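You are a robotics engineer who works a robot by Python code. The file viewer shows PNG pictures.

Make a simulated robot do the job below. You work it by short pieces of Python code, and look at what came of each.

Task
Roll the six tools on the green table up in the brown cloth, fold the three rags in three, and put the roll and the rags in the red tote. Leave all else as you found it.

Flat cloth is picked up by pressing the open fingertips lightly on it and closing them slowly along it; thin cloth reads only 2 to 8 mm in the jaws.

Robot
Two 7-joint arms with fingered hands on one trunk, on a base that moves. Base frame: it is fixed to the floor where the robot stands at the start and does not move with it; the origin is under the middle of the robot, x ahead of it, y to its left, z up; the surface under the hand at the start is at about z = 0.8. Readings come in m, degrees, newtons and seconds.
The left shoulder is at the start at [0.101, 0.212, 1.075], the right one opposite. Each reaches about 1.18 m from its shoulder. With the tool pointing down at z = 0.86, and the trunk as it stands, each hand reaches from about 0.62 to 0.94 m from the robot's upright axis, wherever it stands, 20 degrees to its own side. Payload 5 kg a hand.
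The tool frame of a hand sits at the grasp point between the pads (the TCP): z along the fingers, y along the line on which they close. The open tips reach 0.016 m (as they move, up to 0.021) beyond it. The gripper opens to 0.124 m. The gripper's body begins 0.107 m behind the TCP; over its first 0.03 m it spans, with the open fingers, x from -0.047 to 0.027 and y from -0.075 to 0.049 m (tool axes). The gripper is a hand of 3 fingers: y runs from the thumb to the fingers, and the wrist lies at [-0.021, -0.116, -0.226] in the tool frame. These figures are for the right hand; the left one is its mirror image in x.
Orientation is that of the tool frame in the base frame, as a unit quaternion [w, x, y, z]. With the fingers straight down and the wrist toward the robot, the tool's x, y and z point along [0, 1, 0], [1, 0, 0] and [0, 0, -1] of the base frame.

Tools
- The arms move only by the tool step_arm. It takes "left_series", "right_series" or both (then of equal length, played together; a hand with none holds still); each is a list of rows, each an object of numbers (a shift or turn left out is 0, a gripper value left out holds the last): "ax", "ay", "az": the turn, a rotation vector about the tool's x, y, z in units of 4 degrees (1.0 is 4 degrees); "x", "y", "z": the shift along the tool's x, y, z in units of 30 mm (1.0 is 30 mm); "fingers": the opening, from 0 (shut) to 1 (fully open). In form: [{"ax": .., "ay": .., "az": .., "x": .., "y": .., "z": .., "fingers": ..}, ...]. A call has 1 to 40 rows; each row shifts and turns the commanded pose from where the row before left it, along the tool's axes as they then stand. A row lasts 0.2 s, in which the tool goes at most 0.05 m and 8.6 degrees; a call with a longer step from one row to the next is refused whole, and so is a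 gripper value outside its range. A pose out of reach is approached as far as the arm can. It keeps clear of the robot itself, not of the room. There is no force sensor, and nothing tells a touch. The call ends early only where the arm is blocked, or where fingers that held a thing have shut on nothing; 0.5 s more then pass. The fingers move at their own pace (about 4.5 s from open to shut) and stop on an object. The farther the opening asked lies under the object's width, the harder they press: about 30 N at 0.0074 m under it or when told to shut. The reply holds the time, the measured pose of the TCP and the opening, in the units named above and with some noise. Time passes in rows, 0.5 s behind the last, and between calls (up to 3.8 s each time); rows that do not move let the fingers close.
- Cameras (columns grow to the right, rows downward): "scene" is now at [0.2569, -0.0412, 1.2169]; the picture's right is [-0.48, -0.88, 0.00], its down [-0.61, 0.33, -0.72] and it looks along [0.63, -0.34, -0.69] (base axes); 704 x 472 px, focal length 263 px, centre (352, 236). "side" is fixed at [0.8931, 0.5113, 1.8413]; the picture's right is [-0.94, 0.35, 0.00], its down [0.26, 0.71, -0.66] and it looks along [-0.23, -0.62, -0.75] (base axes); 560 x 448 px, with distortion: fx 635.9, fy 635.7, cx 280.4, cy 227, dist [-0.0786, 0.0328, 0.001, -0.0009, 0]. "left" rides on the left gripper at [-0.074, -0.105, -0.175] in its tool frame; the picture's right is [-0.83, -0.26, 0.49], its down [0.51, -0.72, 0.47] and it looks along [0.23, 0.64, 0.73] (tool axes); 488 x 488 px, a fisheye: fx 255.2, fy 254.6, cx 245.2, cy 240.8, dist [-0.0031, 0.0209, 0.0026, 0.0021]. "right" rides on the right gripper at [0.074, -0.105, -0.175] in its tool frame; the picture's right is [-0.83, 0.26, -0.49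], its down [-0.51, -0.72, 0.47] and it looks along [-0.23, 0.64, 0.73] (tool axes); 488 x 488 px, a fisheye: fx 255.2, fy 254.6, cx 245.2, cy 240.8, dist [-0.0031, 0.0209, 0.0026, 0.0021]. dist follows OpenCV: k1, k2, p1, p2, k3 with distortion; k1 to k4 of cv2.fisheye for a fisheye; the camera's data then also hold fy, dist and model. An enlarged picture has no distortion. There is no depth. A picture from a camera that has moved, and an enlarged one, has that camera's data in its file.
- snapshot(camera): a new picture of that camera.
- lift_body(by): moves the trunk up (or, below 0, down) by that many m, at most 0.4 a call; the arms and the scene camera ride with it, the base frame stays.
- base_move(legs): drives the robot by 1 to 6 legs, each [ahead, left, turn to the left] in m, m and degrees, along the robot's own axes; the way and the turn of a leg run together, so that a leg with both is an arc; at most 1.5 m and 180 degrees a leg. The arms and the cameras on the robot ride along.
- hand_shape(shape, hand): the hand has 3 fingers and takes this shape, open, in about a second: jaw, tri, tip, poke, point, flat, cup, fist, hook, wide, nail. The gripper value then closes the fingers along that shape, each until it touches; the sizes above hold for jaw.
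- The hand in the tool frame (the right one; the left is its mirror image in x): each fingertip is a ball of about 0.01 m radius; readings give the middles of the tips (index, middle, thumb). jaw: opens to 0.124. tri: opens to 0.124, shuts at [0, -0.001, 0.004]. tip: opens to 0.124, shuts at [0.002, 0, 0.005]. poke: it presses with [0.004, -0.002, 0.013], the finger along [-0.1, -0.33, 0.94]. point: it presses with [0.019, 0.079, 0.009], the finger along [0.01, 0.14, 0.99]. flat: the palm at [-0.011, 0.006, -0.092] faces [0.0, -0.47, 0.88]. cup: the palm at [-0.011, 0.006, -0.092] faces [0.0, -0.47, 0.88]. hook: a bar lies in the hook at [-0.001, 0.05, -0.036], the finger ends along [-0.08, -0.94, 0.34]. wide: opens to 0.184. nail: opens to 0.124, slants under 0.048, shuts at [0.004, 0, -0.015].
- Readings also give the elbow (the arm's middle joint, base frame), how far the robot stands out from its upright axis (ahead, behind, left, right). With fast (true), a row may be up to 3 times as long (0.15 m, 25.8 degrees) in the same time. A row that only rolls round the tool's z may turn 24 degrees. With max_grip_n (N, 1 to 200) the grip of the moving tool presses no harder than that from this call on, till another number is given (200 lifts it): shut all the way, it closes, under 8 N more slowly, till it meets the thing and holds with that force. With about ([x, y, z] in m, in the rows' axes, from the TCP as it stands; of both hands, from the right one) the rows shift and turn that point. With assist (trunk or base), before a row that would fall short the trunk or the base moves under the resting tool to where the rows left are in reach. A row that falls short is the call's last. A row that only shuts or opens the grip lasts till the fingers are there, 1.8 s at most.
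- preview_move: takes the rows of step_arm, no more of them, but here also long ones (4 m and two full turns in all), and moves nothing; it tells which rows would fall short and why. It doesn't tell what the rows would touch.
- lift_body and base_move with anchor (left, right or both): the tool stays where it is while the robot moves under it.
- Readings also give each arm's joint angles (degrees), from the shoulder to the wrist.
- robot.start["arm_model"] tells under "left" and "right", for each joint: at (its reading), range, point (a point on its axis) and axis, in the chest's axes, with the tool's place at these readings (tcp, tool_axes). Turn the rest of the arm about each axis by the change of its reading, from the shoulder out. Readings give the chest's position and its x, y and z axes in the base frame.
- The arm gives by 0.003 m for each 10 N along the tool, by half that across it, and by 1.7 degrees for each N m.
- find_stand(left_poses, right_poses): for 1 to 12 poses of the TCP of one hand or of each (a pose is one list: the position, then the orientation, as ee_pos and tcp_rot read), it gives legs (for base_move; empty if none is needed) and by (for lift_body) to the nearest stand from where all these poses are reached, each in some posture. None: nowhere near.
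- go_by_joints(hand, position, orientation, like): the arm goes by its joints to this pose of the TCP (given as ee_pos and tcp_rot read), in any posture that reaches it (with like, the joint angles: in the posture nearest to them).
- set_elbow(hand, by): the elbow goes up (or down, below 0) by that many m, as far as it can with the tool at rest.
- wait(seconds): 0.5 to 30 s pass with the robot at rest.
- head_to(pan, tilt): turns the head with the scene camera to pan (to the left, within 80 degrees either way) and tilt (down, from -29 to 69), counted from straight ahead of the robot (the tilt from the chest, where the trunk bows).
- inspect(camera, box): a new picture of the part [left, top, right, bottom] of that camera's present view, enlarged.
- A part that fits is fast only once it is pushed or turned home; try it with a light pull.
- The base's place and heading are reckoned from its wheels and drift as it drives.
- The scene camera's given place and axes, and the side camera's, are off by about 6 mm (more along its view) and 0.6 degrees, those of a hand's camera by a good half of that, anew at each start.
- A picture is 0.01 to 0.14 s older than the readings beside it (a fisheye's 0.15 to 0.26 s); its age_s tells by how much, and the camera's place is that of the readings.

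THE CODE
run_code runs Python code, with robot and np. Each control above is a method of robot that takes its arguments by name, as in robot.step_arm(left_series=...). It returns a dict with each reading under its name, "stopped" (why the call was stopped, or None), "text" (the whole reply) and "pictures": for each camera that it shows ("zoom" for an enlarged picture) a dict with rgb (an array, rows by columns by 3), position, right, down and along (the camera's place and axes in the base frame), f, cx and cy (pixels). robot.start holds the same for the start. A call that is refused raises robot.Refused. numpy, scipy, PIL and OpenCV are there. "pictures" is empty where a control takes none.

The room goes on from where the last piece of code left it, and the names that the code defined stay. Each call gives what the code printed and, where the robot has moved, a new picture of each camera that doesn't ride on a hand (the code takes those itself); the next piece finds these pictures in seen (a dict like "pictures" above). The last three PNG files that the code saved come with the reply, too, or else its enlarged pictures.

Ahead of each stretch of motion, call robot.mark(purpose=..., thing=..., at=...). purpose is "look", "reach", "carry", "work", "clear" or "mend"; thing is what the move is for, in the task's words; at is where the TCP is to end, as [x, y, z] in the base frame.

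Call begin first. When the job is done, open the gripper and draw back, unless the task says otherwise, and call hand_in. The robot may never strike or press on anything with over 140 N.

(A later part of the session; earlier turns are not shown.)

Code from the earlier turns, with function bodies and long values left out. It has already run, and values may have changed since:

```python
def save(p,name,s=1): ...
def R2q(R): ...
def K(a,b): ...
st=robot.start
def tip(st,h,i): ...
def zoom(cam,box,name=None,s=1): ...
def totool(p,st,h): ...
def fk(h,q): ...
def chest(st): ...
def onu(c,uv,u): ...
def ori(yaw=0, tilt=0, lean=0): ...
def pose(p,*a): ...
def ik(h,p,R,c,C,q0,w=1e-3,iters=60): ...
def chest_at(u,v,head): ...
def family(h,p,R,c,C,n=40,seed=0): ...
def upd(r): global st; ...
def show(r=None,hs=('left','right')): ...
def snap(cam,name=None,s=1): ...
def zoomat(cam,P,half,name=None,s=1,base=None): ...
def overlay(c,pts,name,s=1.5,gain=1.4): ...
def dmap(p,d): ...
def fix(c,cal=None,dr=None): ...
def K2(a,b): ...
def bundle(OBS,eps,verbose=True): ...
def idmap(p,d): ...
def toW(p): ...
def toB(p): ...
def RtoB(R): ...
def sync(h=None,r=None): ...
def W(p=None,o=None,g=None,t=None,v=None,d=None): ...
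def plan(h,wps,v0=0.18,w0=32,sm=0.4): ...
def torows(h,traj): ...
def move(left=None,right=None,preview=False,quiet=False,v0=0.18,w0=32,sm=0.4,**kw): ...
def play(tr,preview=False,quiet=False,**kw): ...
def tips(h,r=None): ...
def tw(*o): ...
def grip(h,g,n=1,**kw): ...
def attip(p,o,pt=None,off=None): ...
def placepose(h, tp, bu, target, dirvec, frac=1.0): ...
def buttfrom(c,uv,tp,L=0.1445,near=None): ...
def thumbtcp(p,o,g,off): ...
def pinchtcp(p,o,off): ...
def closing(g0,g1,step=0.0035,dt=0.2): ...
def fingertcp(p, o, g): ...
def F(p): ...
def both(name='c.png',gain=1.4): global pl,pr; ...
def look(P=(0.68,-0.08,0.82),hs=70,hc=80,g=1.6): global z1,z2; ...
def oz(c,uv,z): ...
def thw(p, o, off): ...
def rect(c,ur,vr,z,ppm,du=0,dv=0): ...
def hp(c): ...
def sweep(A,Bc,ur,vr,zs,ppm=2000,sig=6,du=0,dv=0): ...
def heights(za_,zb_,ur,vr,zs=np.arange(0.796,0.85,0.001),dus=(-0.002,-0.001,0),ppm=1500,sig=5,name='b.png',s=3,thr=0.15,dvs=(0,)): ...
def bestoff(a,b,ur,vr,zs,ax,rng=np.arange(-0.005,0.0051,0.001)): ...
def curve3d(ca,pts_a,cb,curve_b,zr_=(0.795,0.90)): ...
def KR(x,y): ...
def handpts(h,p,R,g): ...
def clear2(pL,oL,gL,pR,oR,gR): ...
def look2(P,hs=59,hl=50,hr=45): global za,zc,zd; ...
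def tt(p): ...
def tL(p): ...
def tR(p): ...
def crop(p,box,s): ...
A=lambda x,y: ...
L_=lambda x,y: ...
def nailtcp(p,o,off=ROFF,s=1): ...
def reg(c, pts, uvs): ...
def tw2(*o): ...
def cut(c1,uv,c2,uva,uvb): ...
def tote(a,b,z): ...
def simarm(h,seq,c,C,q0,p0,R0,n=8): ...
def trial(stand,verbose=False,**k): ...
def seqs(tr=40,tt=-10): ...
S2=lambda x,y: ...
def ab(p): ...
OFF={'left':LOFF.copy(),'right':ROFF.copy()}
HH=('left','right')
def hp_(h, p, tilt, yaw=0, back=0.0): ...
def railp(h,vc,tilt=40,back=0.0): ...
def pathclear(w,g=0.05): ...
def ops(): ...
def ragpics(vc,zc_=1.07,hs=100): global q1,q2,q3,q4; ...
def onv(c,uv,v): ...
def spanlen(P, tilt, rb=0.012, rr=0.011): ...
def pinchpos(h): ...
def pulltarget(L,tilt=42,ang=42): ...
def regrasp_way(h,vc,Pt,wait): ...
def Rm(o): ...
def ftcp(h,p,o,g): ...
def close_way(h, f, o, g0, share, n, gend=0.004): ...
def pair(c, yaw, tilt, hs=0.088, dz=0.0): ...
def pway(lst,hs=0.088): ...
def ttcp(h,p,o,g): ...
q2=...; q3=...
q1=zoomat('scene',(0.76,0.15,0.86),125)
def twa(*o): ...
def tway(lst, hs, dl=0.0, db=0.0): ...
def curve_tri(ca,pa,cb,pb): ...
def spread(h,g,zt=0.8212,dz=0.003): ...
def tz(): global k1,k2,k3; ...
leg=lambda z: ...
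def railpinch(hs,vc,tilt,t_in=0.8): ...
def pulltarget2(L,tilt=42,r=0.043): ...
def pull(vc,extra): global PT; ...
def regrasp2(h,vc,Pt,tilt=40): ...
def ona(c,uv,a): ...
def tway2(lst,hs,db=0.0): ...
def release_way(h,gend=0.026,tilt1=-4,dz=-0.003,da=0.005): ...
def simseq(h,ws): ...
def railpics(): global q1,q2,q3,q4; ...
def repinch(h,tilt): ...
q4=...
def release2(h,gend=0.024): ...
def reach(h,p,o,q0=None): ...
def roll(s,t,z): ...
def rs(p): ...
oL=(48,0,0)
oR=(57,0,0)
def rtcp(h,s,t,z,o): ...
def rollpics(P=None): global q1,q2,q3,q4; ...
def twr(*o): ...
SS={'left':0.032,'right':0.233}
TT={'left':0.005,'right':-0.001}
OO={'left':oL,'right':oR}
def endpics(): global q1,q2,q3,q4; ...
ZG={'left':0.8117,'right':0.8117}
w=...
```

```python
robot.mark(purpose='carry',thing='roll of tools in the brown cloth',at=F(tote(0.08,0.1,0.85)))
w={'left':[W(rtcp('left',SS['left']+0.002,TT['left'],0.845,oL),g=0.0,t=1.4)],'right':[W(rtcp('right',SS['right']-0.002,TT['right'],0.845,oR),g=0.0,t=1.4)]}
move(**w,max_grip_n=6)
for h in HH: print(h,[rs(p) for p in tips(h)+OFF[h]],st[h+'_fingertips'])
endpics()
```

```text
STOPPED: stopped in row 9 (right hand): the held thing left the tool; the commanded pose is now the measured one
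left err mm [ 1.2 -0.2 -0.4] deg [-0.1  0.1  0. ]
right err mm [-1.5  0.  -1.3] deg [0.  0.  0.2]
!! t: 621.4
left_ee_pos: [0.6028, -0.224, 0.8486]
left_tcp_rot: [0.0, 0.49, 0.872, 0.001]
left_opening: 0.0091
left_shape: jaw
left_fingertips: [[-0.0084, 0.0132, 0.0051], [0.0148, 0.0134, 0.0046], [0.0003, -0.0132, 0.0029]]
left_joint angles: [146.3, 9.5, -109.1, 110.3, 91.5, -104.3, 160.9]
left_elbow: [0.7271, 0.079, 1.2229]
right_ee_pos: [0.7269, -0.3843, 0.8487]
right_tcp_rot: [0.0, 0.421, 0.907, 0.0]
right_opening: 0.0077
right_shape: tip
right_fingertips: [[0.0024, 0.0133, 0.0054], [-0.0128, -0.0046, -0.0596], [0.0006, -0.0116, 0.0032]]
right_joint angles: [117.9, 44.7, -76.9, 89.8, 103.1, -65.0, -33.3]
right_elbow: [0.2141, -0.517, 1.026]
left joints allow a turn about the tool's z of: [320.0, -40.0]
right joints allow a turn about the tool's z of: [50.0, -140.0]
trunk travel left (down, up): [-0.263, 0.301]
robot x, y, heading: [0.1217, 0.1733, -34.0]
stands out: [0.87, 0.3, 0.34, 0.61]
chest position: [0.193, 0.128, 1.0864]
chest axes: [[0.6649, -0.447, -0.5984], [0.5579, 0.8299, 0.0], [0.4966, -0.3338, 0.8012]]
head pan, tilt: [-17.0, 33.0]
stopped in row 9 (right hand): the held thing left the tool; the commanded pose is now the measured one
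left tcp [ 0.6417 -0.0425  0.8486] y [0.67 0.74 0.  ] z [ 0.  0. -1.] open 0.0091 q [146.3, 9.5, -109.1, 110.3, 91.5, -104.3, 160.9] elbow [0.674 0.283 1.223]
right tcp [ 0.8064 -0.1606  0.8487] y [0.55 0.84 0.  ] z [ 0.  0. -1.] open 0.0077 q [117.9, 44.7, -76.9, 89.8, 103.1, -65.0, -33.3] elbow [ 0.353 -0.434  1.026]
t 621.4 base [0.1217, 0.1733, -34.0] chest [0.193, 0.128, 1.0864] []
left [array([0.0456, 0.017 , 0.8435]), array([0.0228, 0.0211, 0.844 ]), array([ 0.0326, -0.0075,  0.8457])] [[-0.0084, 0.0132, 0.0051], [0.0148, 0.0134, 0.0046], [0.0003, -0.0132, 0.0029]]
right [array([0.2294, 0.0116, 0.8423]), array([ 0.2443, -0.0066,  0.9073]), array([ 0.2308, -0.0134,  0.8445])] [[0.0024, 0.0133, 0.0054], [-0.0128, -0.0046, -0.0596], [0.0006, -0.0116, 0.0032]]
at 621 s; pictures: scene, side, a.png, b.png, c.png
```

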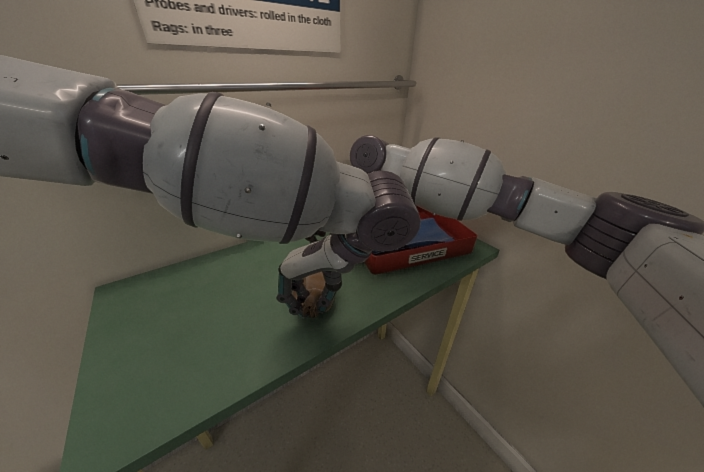

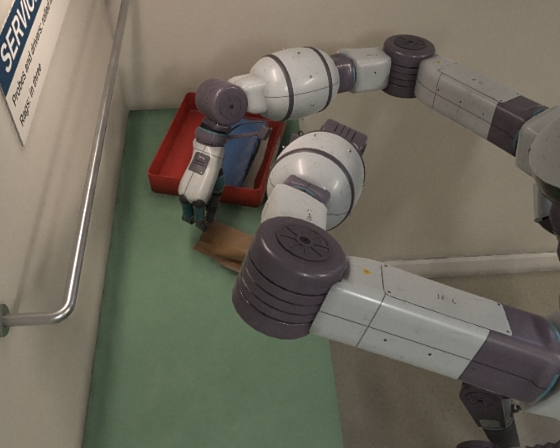

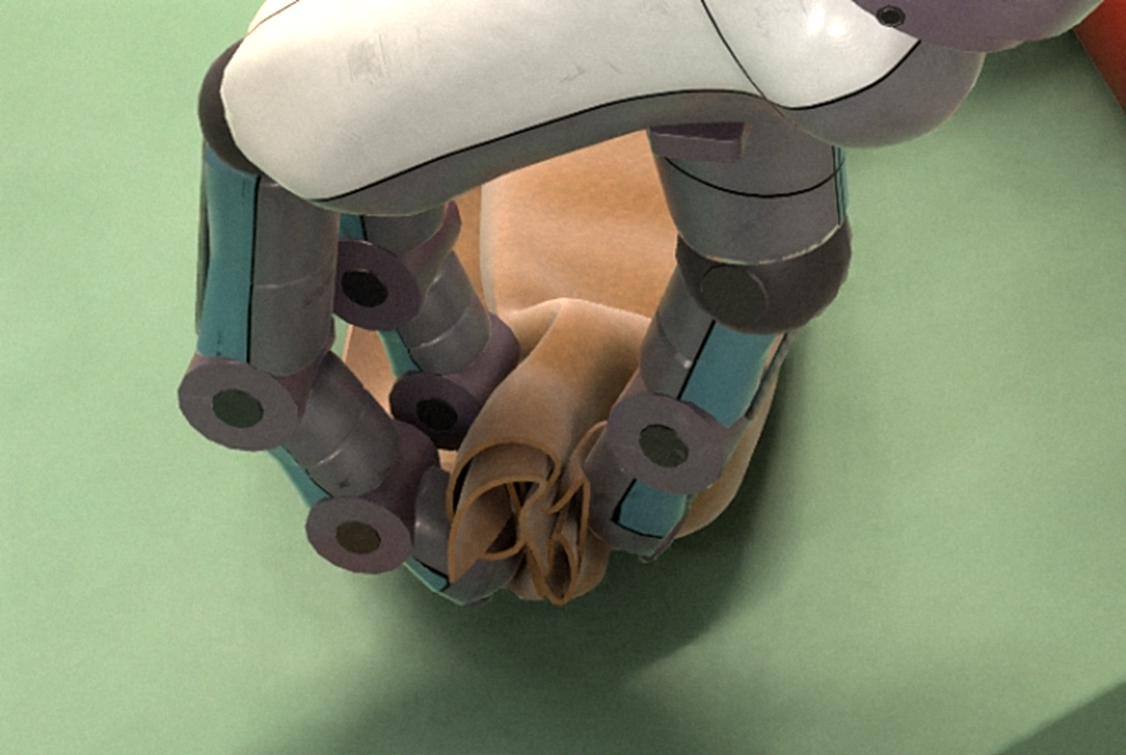

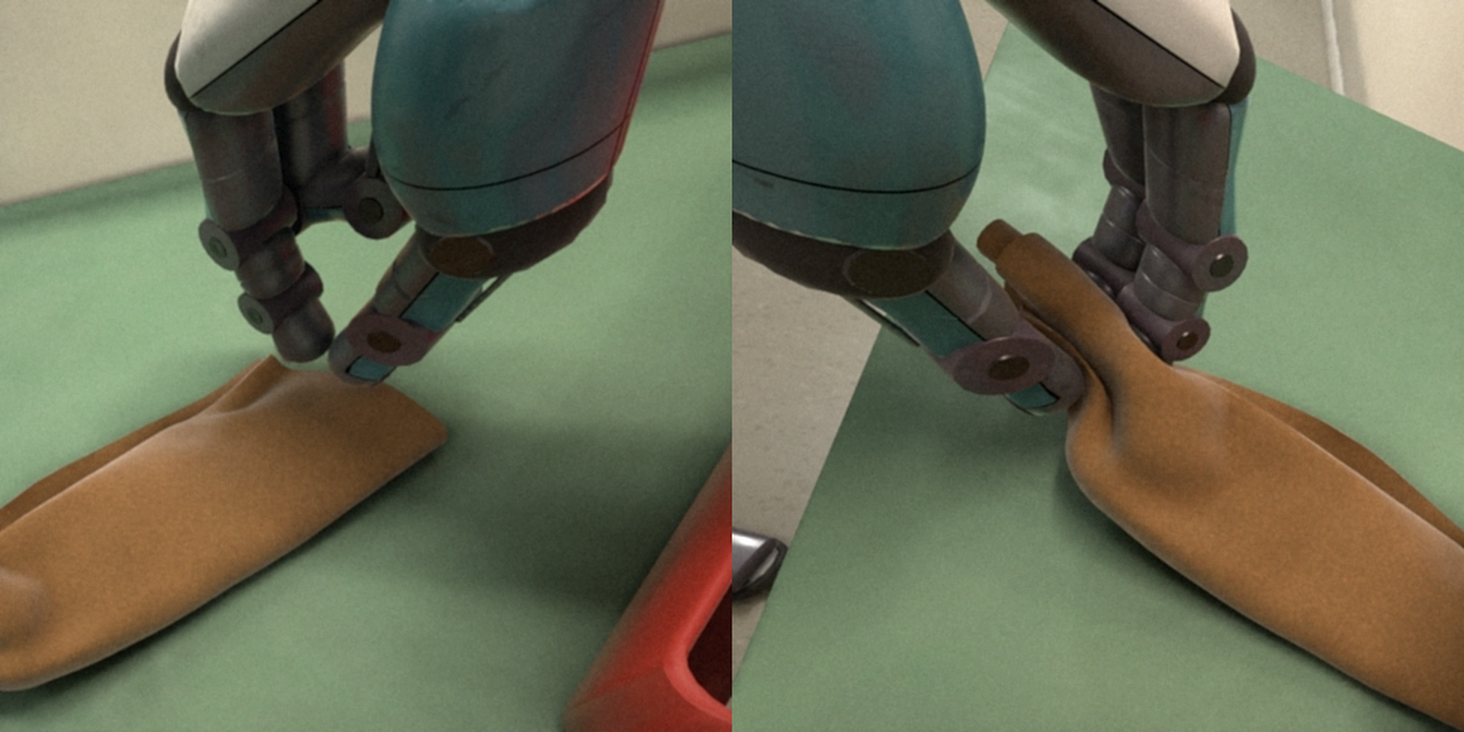

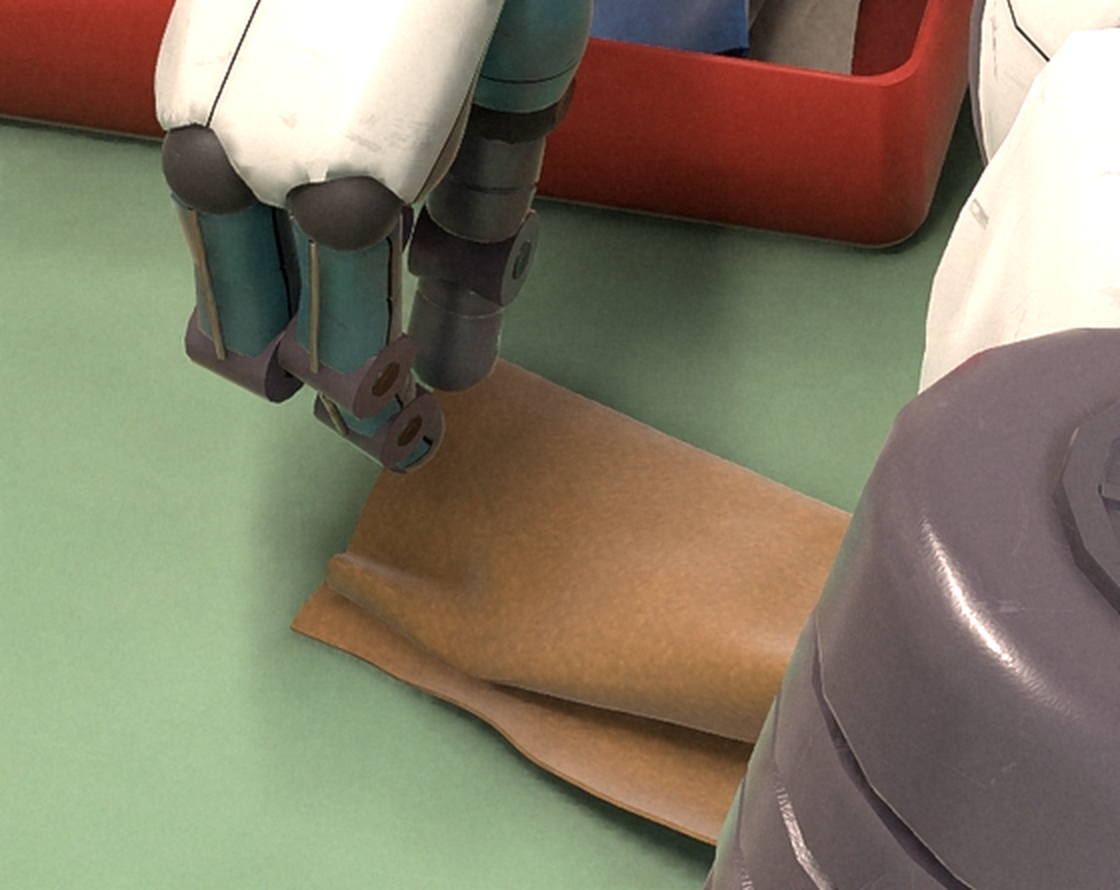

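```python
print('R near',twr((q2,L_(447,432)),(q4,S2(497,360))),'R far',twr((q2,L_(272,355)),(q4,S2(330,565))),'tail',[rs(oz(q4,S2(*p),0.802)) for p in ((291,628),(370,660),(480,716),(540,768),(715,845))])
print('near edge',[rs(oz(q2,L_(*p),0.808)) for p in ((447,435),(400,470),(300,535),(200,597))])
z1=zoomat('right',roll(0.215,0,0.81),70); z2=zoomat('left',roll(0.2,0,0.81),55)
save(np.clip(np.hstack([z2['rgb'],z1['rgb']])*2.0,0,255).astype(np.uint8),'b.png',1.5)
z3=zoomat('side',roll(0.2,0,0.81),42); save(np.clip(z3['rgb']*1.9,0,255).astype(np.uint8),'c.png',2)
```

```text
R near (array([ 0.2352, -0.0348,  0.8154]), 0.0009) R far (array([0.2335, 0.0375, 0.8169]), 0.0011) tail [array([0.2404, 0.0473, 0.802 ]), array([0.2193, 0.0465, 0.802 ]), array([0.1885, 0.0482, 0.802 ]), array([0.1687, 0.0543, 0.802 ]), array([0.1232, 0.0539, 0.802 ])]
near edge [array([ 0.2382, -0.033 ,  0.808 ]), array([ 0.2181, -0.0334,  0.808 ]), array([ 0.1768, -0.0311,  0.808 ]), array([ 0.1337, -0.0278,  0.808 ])]
at 621 s; pictures: b.png, c.png
```

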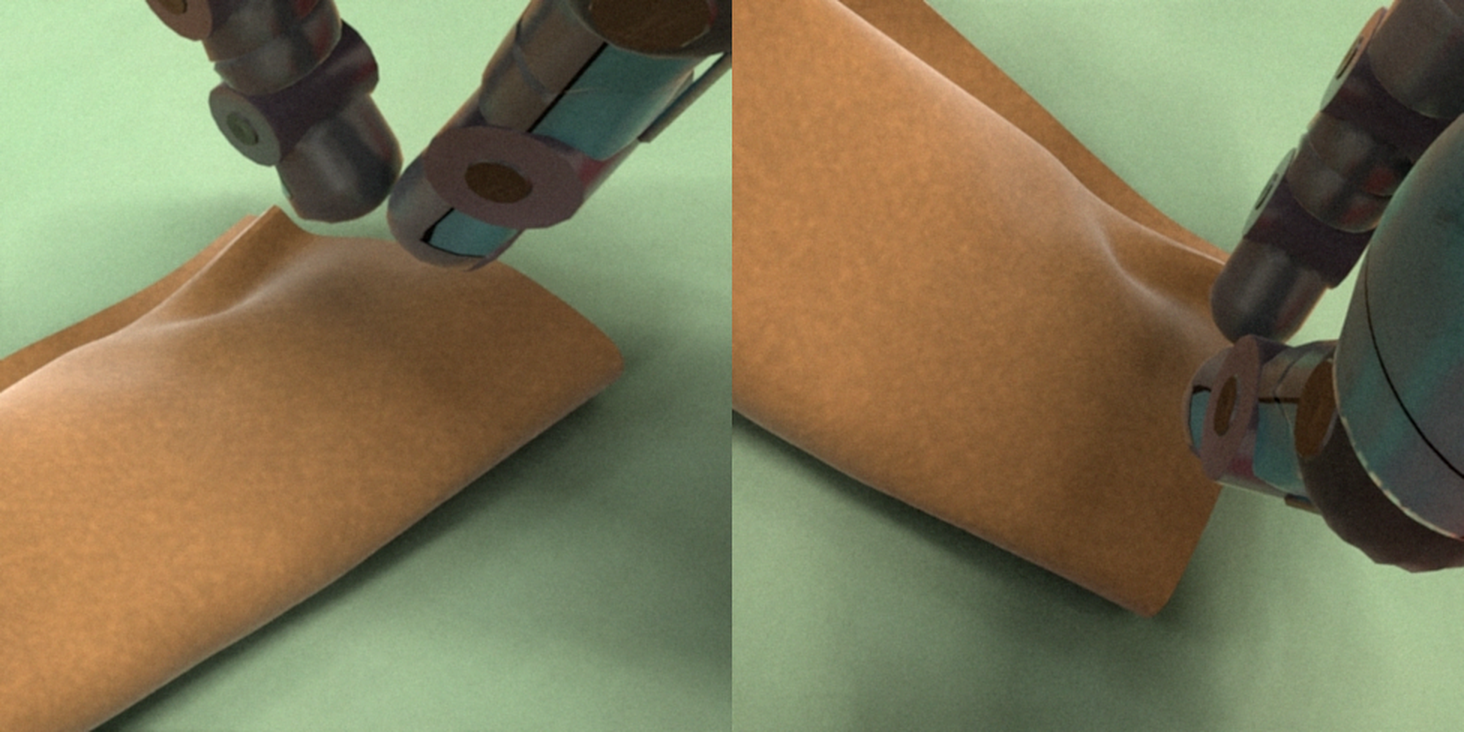

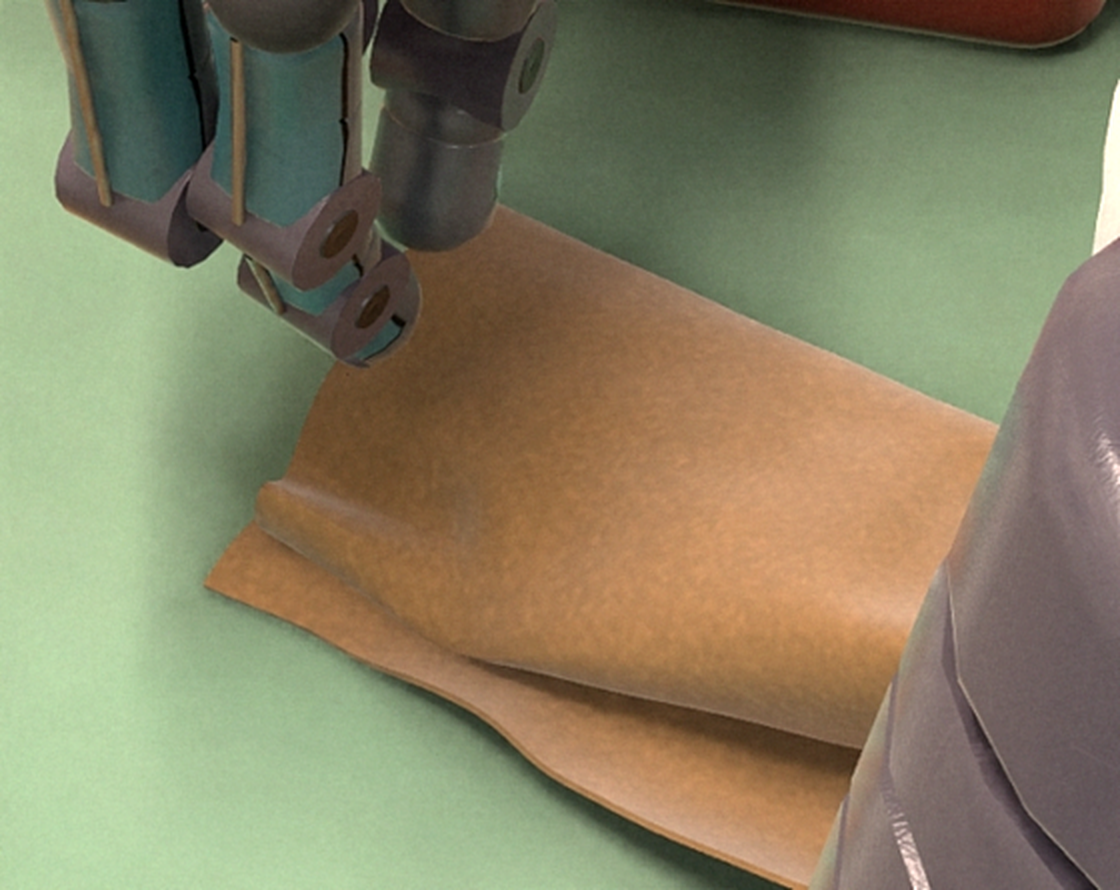

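```python
oL=(48,0,-5); oR=(57,0,5); OO={'left':oL,'right':oR}
SR=0.217; TR=0.001
robot.mark(purpose='mend',thing='right end of the roll',at=F(rtcp('right',SR,TR,0.8117,oR)))
w={'left':[W(rtcp('left',0.034,0.005,0.820,oL),oL,t=1.6)],
   'right':[W(rtcp('right',0.226,TR,0.850,oR),oR,g=0.087,t=1.2),W(rtcp('right',SR,TR,0.842,oR),t=1.4),W(rtcp('right',SR,TR,0.8122,oR),t=1.0)]}
print(pathclear(w,0.06), clear2(rtcp('left',0.038,0.005,0.85,oL),oL,0.01,rtcp('right',0.2,0,0.85,oR),oR,0.02))
r=move(**w,preview=True)
if 'every row is in reach' in r['text']:
    move(**w)
    for h in HH: print(h,[rs(p) for p in tips(h)+OFF[h]],st[h+'_fingertips'])
    endpics()
```

```text
0.023 (np.float64(0.024), np.int64(8), np.int64(8))
20 rows; every row is in reach
left fingertips at the last pose, as now bent (base frame): [[0.618, -0.225, 0.82], [0.606, -0.204, 0.818], [0.591, -0.231, 0.821]]
right fingertips at the last pose, as now bent (base frame): [[0.728, -0.363, 0.812], [0.728, -0.39, 0.873], [0.711, -0.381, 0.814]]
left err mm [-0.2 -0.2  0.4] deg [-0.   0.3  0.1]
right err mm [ 0.1 -0.4  0.5] deg [-0.2 -0.2  0.2]
left tcp [ 0.64   -0.0422  0.8244] y [0.67 0.74 0.  ] z [ 0.06 -0.05 -1.  ] open 0.0073 q [144.7, 9.7, -110.7, 113.2, 86.4, -102.1, 166.4] elbow [0.677 0.284 1.211]
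right tcp [ 0.7975 -0.1521  0.8175] y [0.55 0.84 0.  ] z [-0.07  0.05 -1.  ] open 0.0889 q [115.3, 44.1, -77.2, 88.3, 105.6, -65.2, -33.9] elbow [ 0.355 -0.431  1.01 ]
t 626.0 base [0.1217, 0.1733, -34.0] chest [0.1925, 0.1284, 1.0876] []
left [array([0.0442, 0.0152, 0.82  ]), array([0.0217, 0.0204, 0.8186]), array([ 0.0313, -0.0082,  0.8215])] [[-0.0083, 0.0121, 0.0051], [0.0148, 0.0134, 0.0046], [0.0003, -0.0132, 0.0029]]
right [array([0.2195, 0.0529, 0.8111]), array([ 0.2365, -0.0047,  0.8706]), array([ 0.2189, -0.0543,  0.8122])] [[0.0004, 0.0522, 0.0056], [-0.0126, -0.0049, -0.0554], [-0.0007, -0.055, 0.0041]]
at 626 s; pictures: scene, side, a.png, b.png, c.png
```

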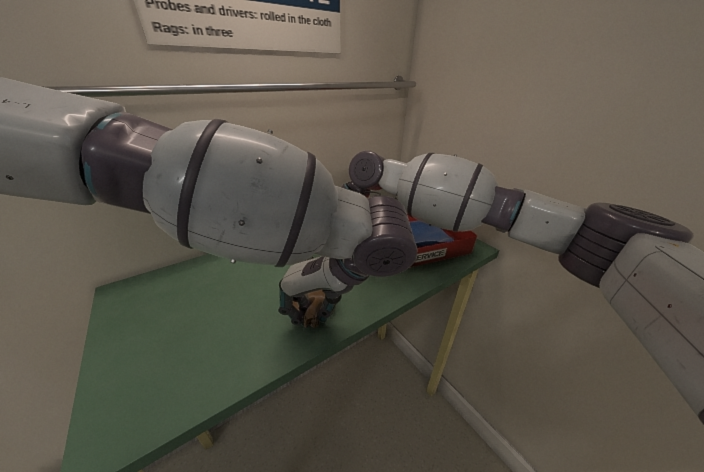

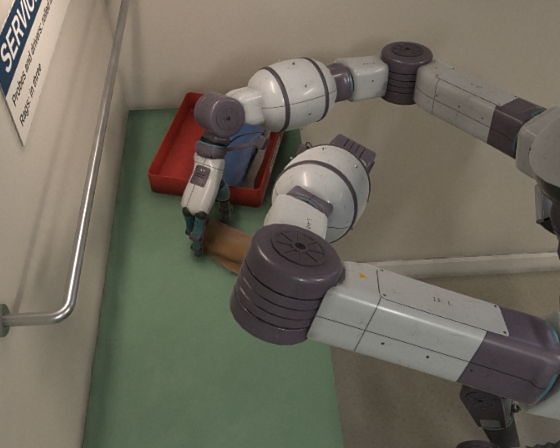

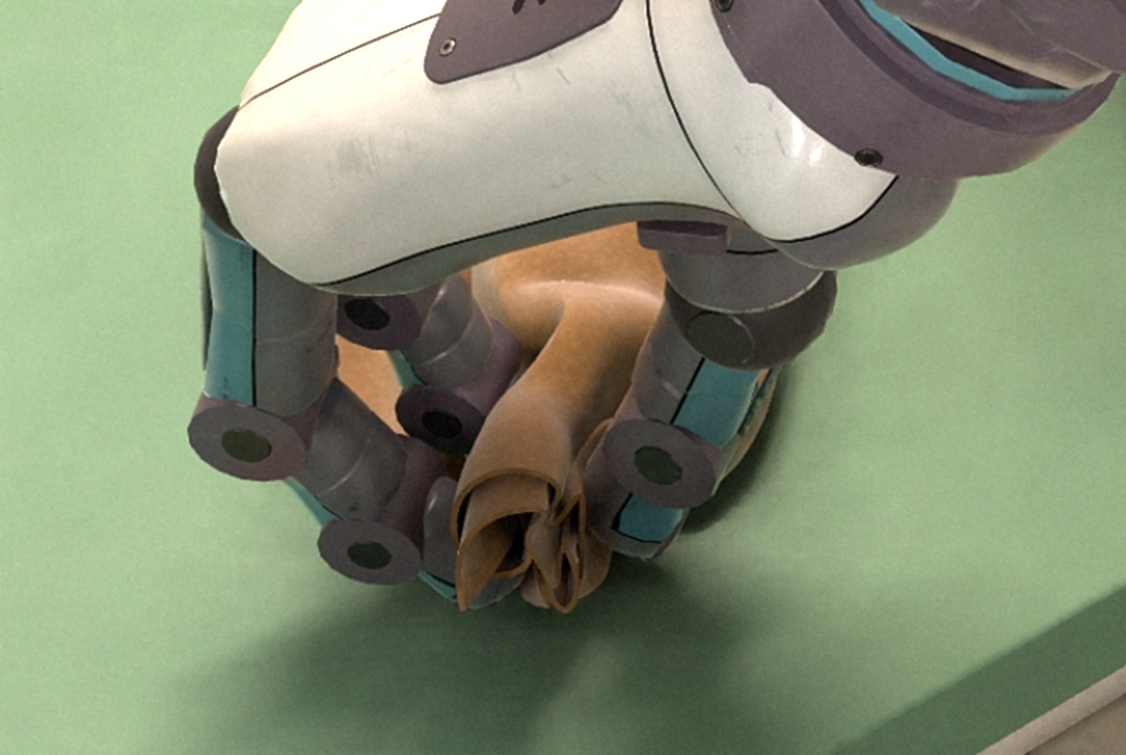

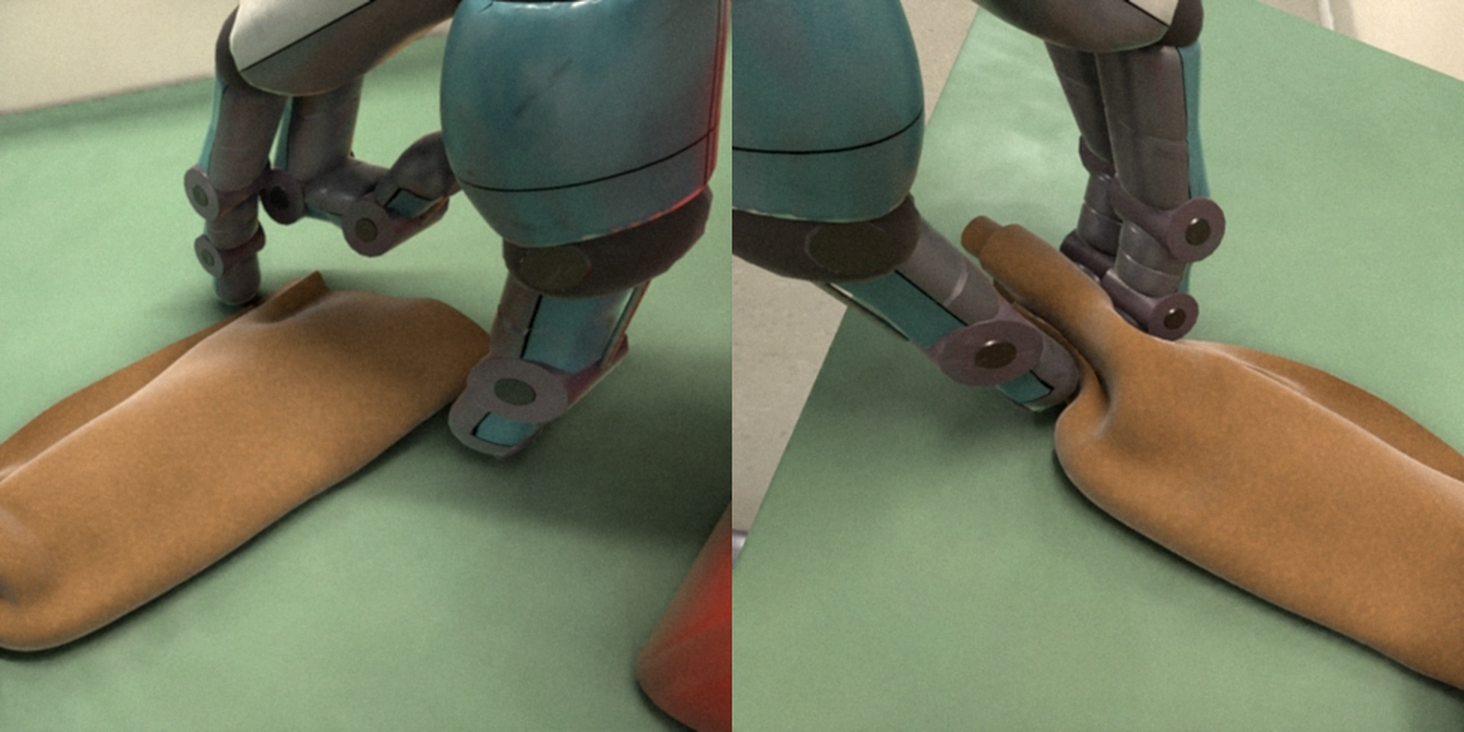

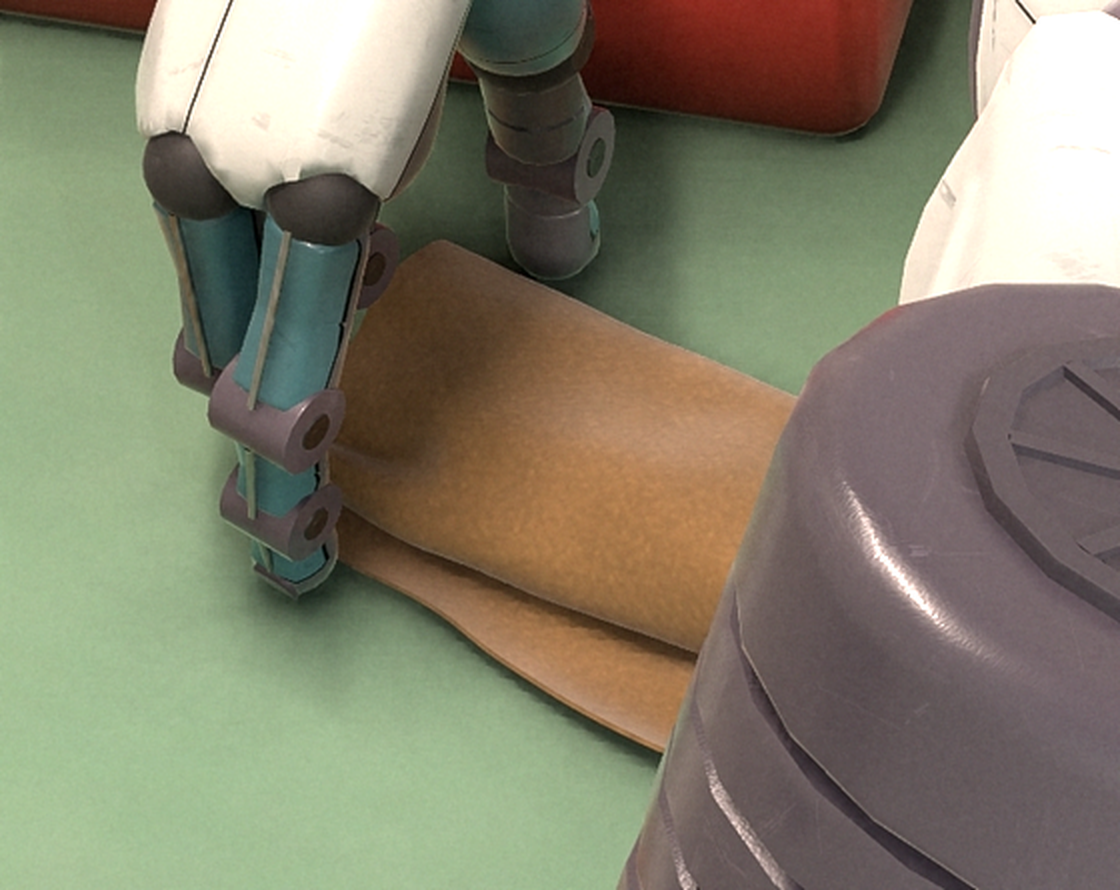

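```python
gs=np.linspace(0.083,0.024,15)
wr=[W(rtcp('right',SR,TR,0.8115,oR),t=0.3)]+[W(rtcp('right',SR-0.007*max(0,(i-5)/9),TR+0.002*i/14,0.8115,oR),g=g,t=0.2) for i,g in enumerate(gs)]+[W(g=0.0,t=0.8),W(rtcp('right',SR-0.008,TR+0.002,0.8155,oR),g=0.0,t=0.5),W(g=0.0,t=0.6)]
move(right=wr,max_grip_n=10,sm=0.2)
for h in HH: print(h,[rs(p) for p in tips(h)+OFF[h]],st[h+'_fingertips'])
endpics()
```

```text
right err mm [-0.9 -0.8 -0.4] deg [-0.2 -0.2  0.2]
right tcp [ 0.7908 -0.1465  0.8199] y [0.55 0.84 0.  ] z [-0.07  0.05 -1.  ] open 0.0213 q [115.2, 44.5, -76.9, 90.0, 105.1, -65.1, -32.6] elbow [ 0.351 -0.433  1.01 ]
t 634.4 base [0.1217, 0.1733, -34.0] chest [0.1926, 0.1281, 1.0874] []
left [array([0.0441, 0.0151, 0.8198]), array([0.0216, 0.0203, 0.8184]), array([ 0.0312, -0.0083,  0.8213])] [[-0.0083, 0.0121, 0.0051], [0.0148, 0.0134, 0.0046], [0.0003, -0.0132, 0.0029]]
right [array([0.2089, 0.0199, 0.814 ]), array([ 0.2287, -0.0007,  0.8893]), array([ 0.2102, -0.0143,  0.8168])] [[0.0018, 0.018, 0.0051], [-0.012, -0.002, -0.0717], [0.0002, -0.0162, 0.0021]]
at 634 s; pictures: scene, side, a.png, b.png, c.png
```

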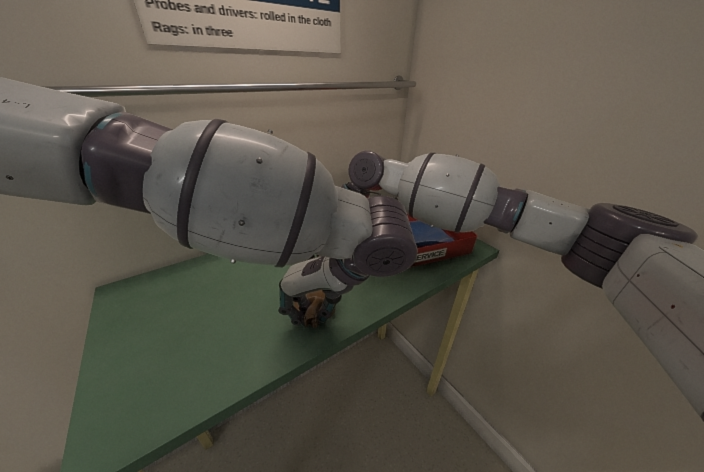

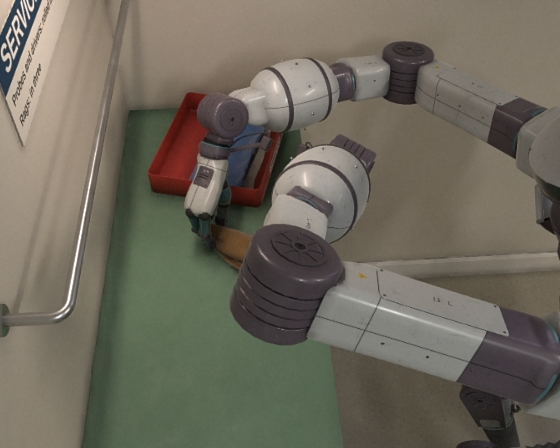

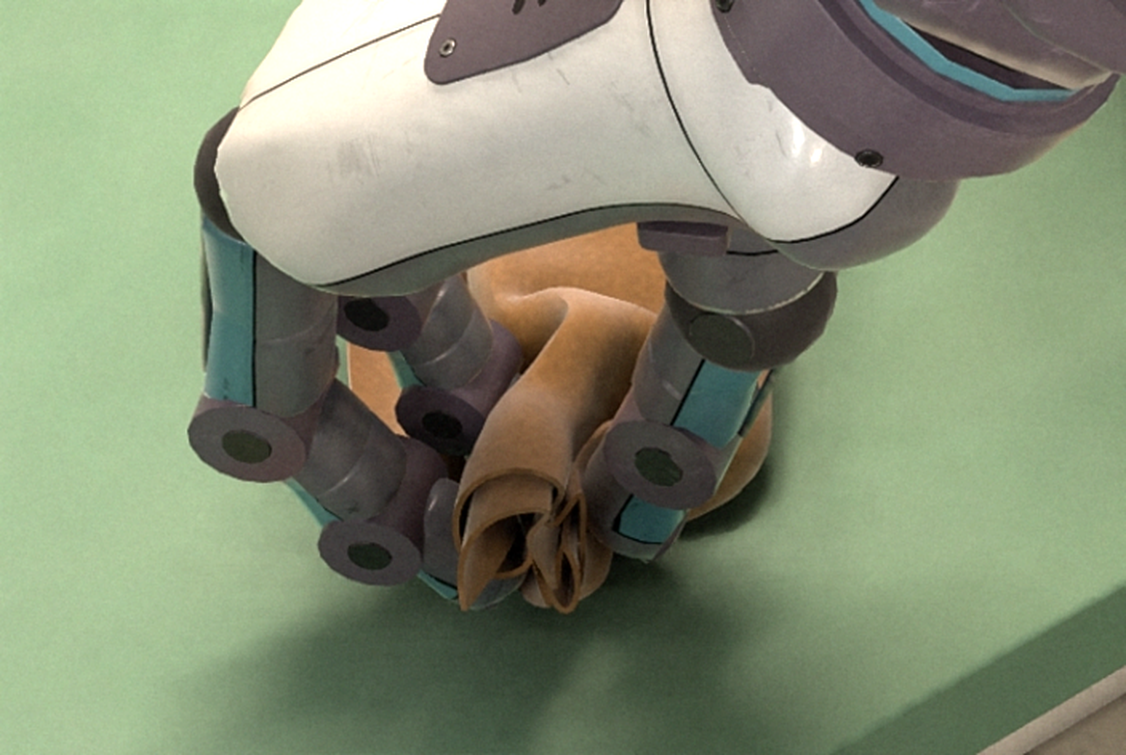

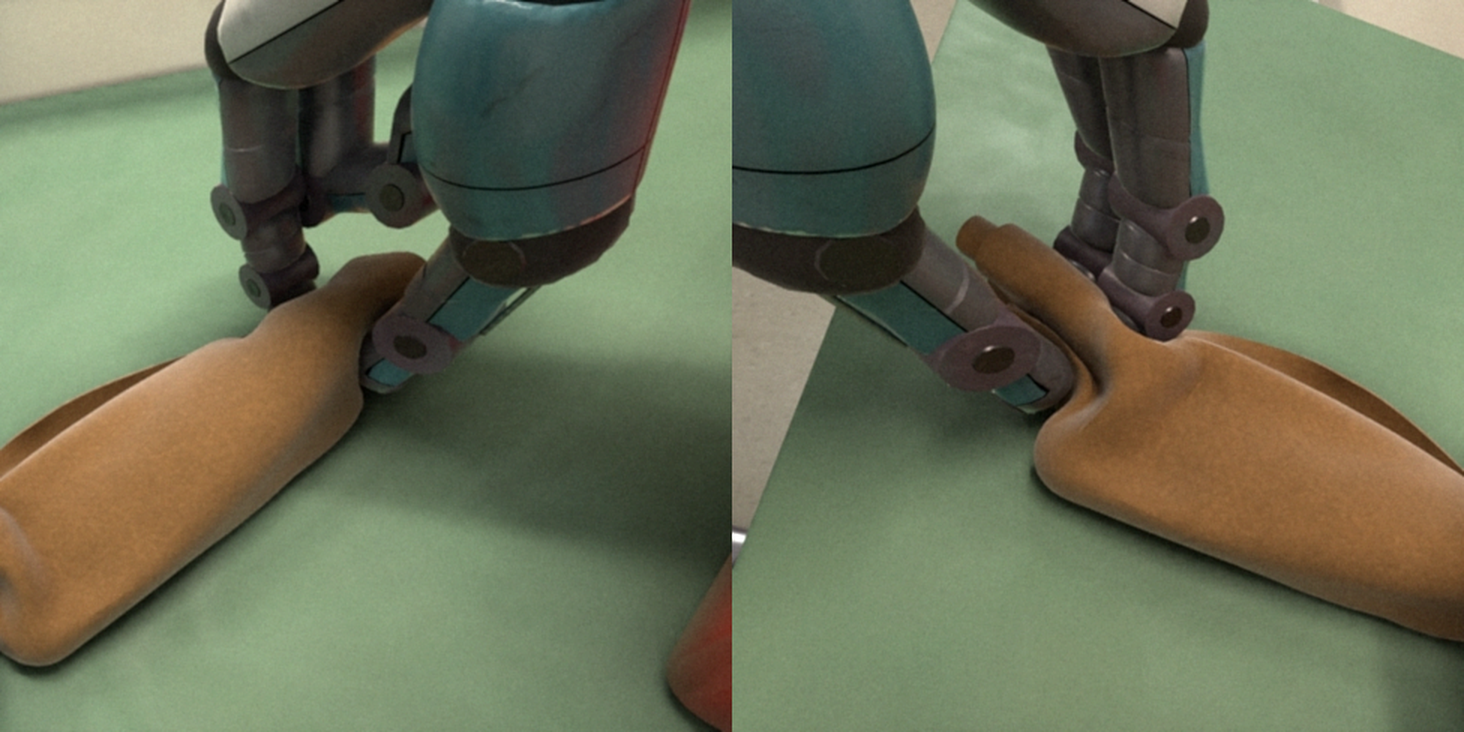

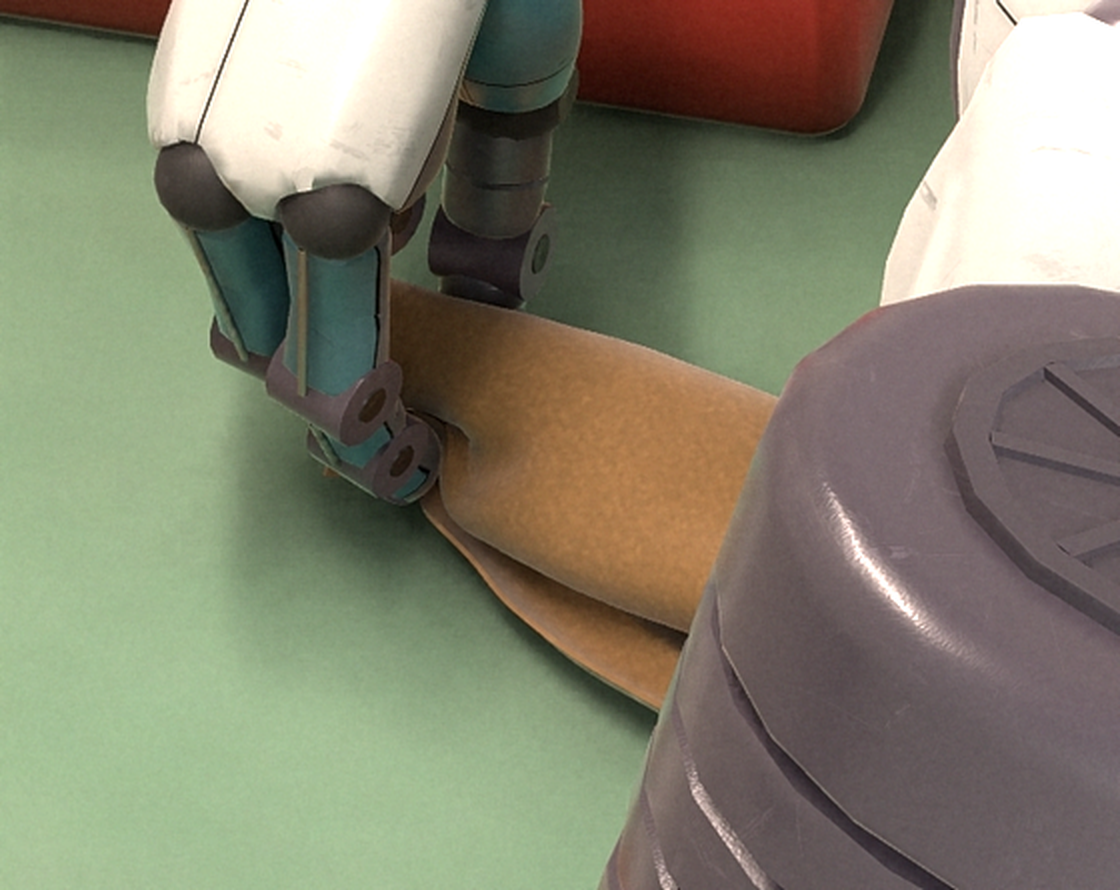

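```python
robot.mark(purpose='carry',thing='roll of tools in the brown cloth',at=F(tote(0.08,0.09,0.85)))
w={'left':[W(rtcp('left',0.037,0.005,0.856,oL),g=0.0,t=1.8)],'right':[W(rtcp('right',0.207,0.003,0.854,oR),g=0.0,t=1.8)]}
move(**w,max_grip_n=10)
for h in HH: print(h,[rs(p) for p in tips(h)+OFF[h]],st[h+'_fingertips'])
endpics()
```

```text
left err mm [0.4 0.  0.3] deg [-0.   0.3  0.1]
right err mm [-0.8 -0.6 -0.9] deg [-0.2 -0.2  0.2]
left tcp [ 0.6432 -0.0436  0.8603] y [0.67 0.74 0.  ] z [ 0.06 -0.05 -1.  ] open 0.0053 q [147.5, 10.4, -108.7, 112.9, 89.1, -103.3, 164.4] elbow [0.672 0.292 1.233]
right tcp [ 0.7892 -0.1452  0.8579] y [0.55 0.84 0.  ] z [-0.07  0.05 -1.  ] open 0.021 q [118.0, 44.7, -76.4, 90.5, 106.4, -67.3, -31.0] elbow [ 0.354 -0.434  1.027]
t 636.9 base [0.1217, 0.1733, -34.0] chest [0.1928, 0.1279, 1.0864] []
left [array([0.0473, 0.0148, 0.8563]), array([0.0234, 0.0193, 0.8543]), array([ 0.0353, -0.0068,  0.8569])] [[-0.0082, 0.0112, 0.0047], [0.0162, 0.0115, 0.0047], [-0.0001, -0.0122, 0.0034]]
right [array([0.2068, 0.0201, 0.852 ]), array([ 0.2266, -0.0005,  0.9273]), array([ 0.2081, -0.0141,  0.8548])] [[0.0018, 0.018, 0.0051], [-0.012, -0.002, -0.0717], [0.0002, -0.0162, 0.0021]]
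at 637 s; pictures: scene, side, a.png, b.png, c.png
```

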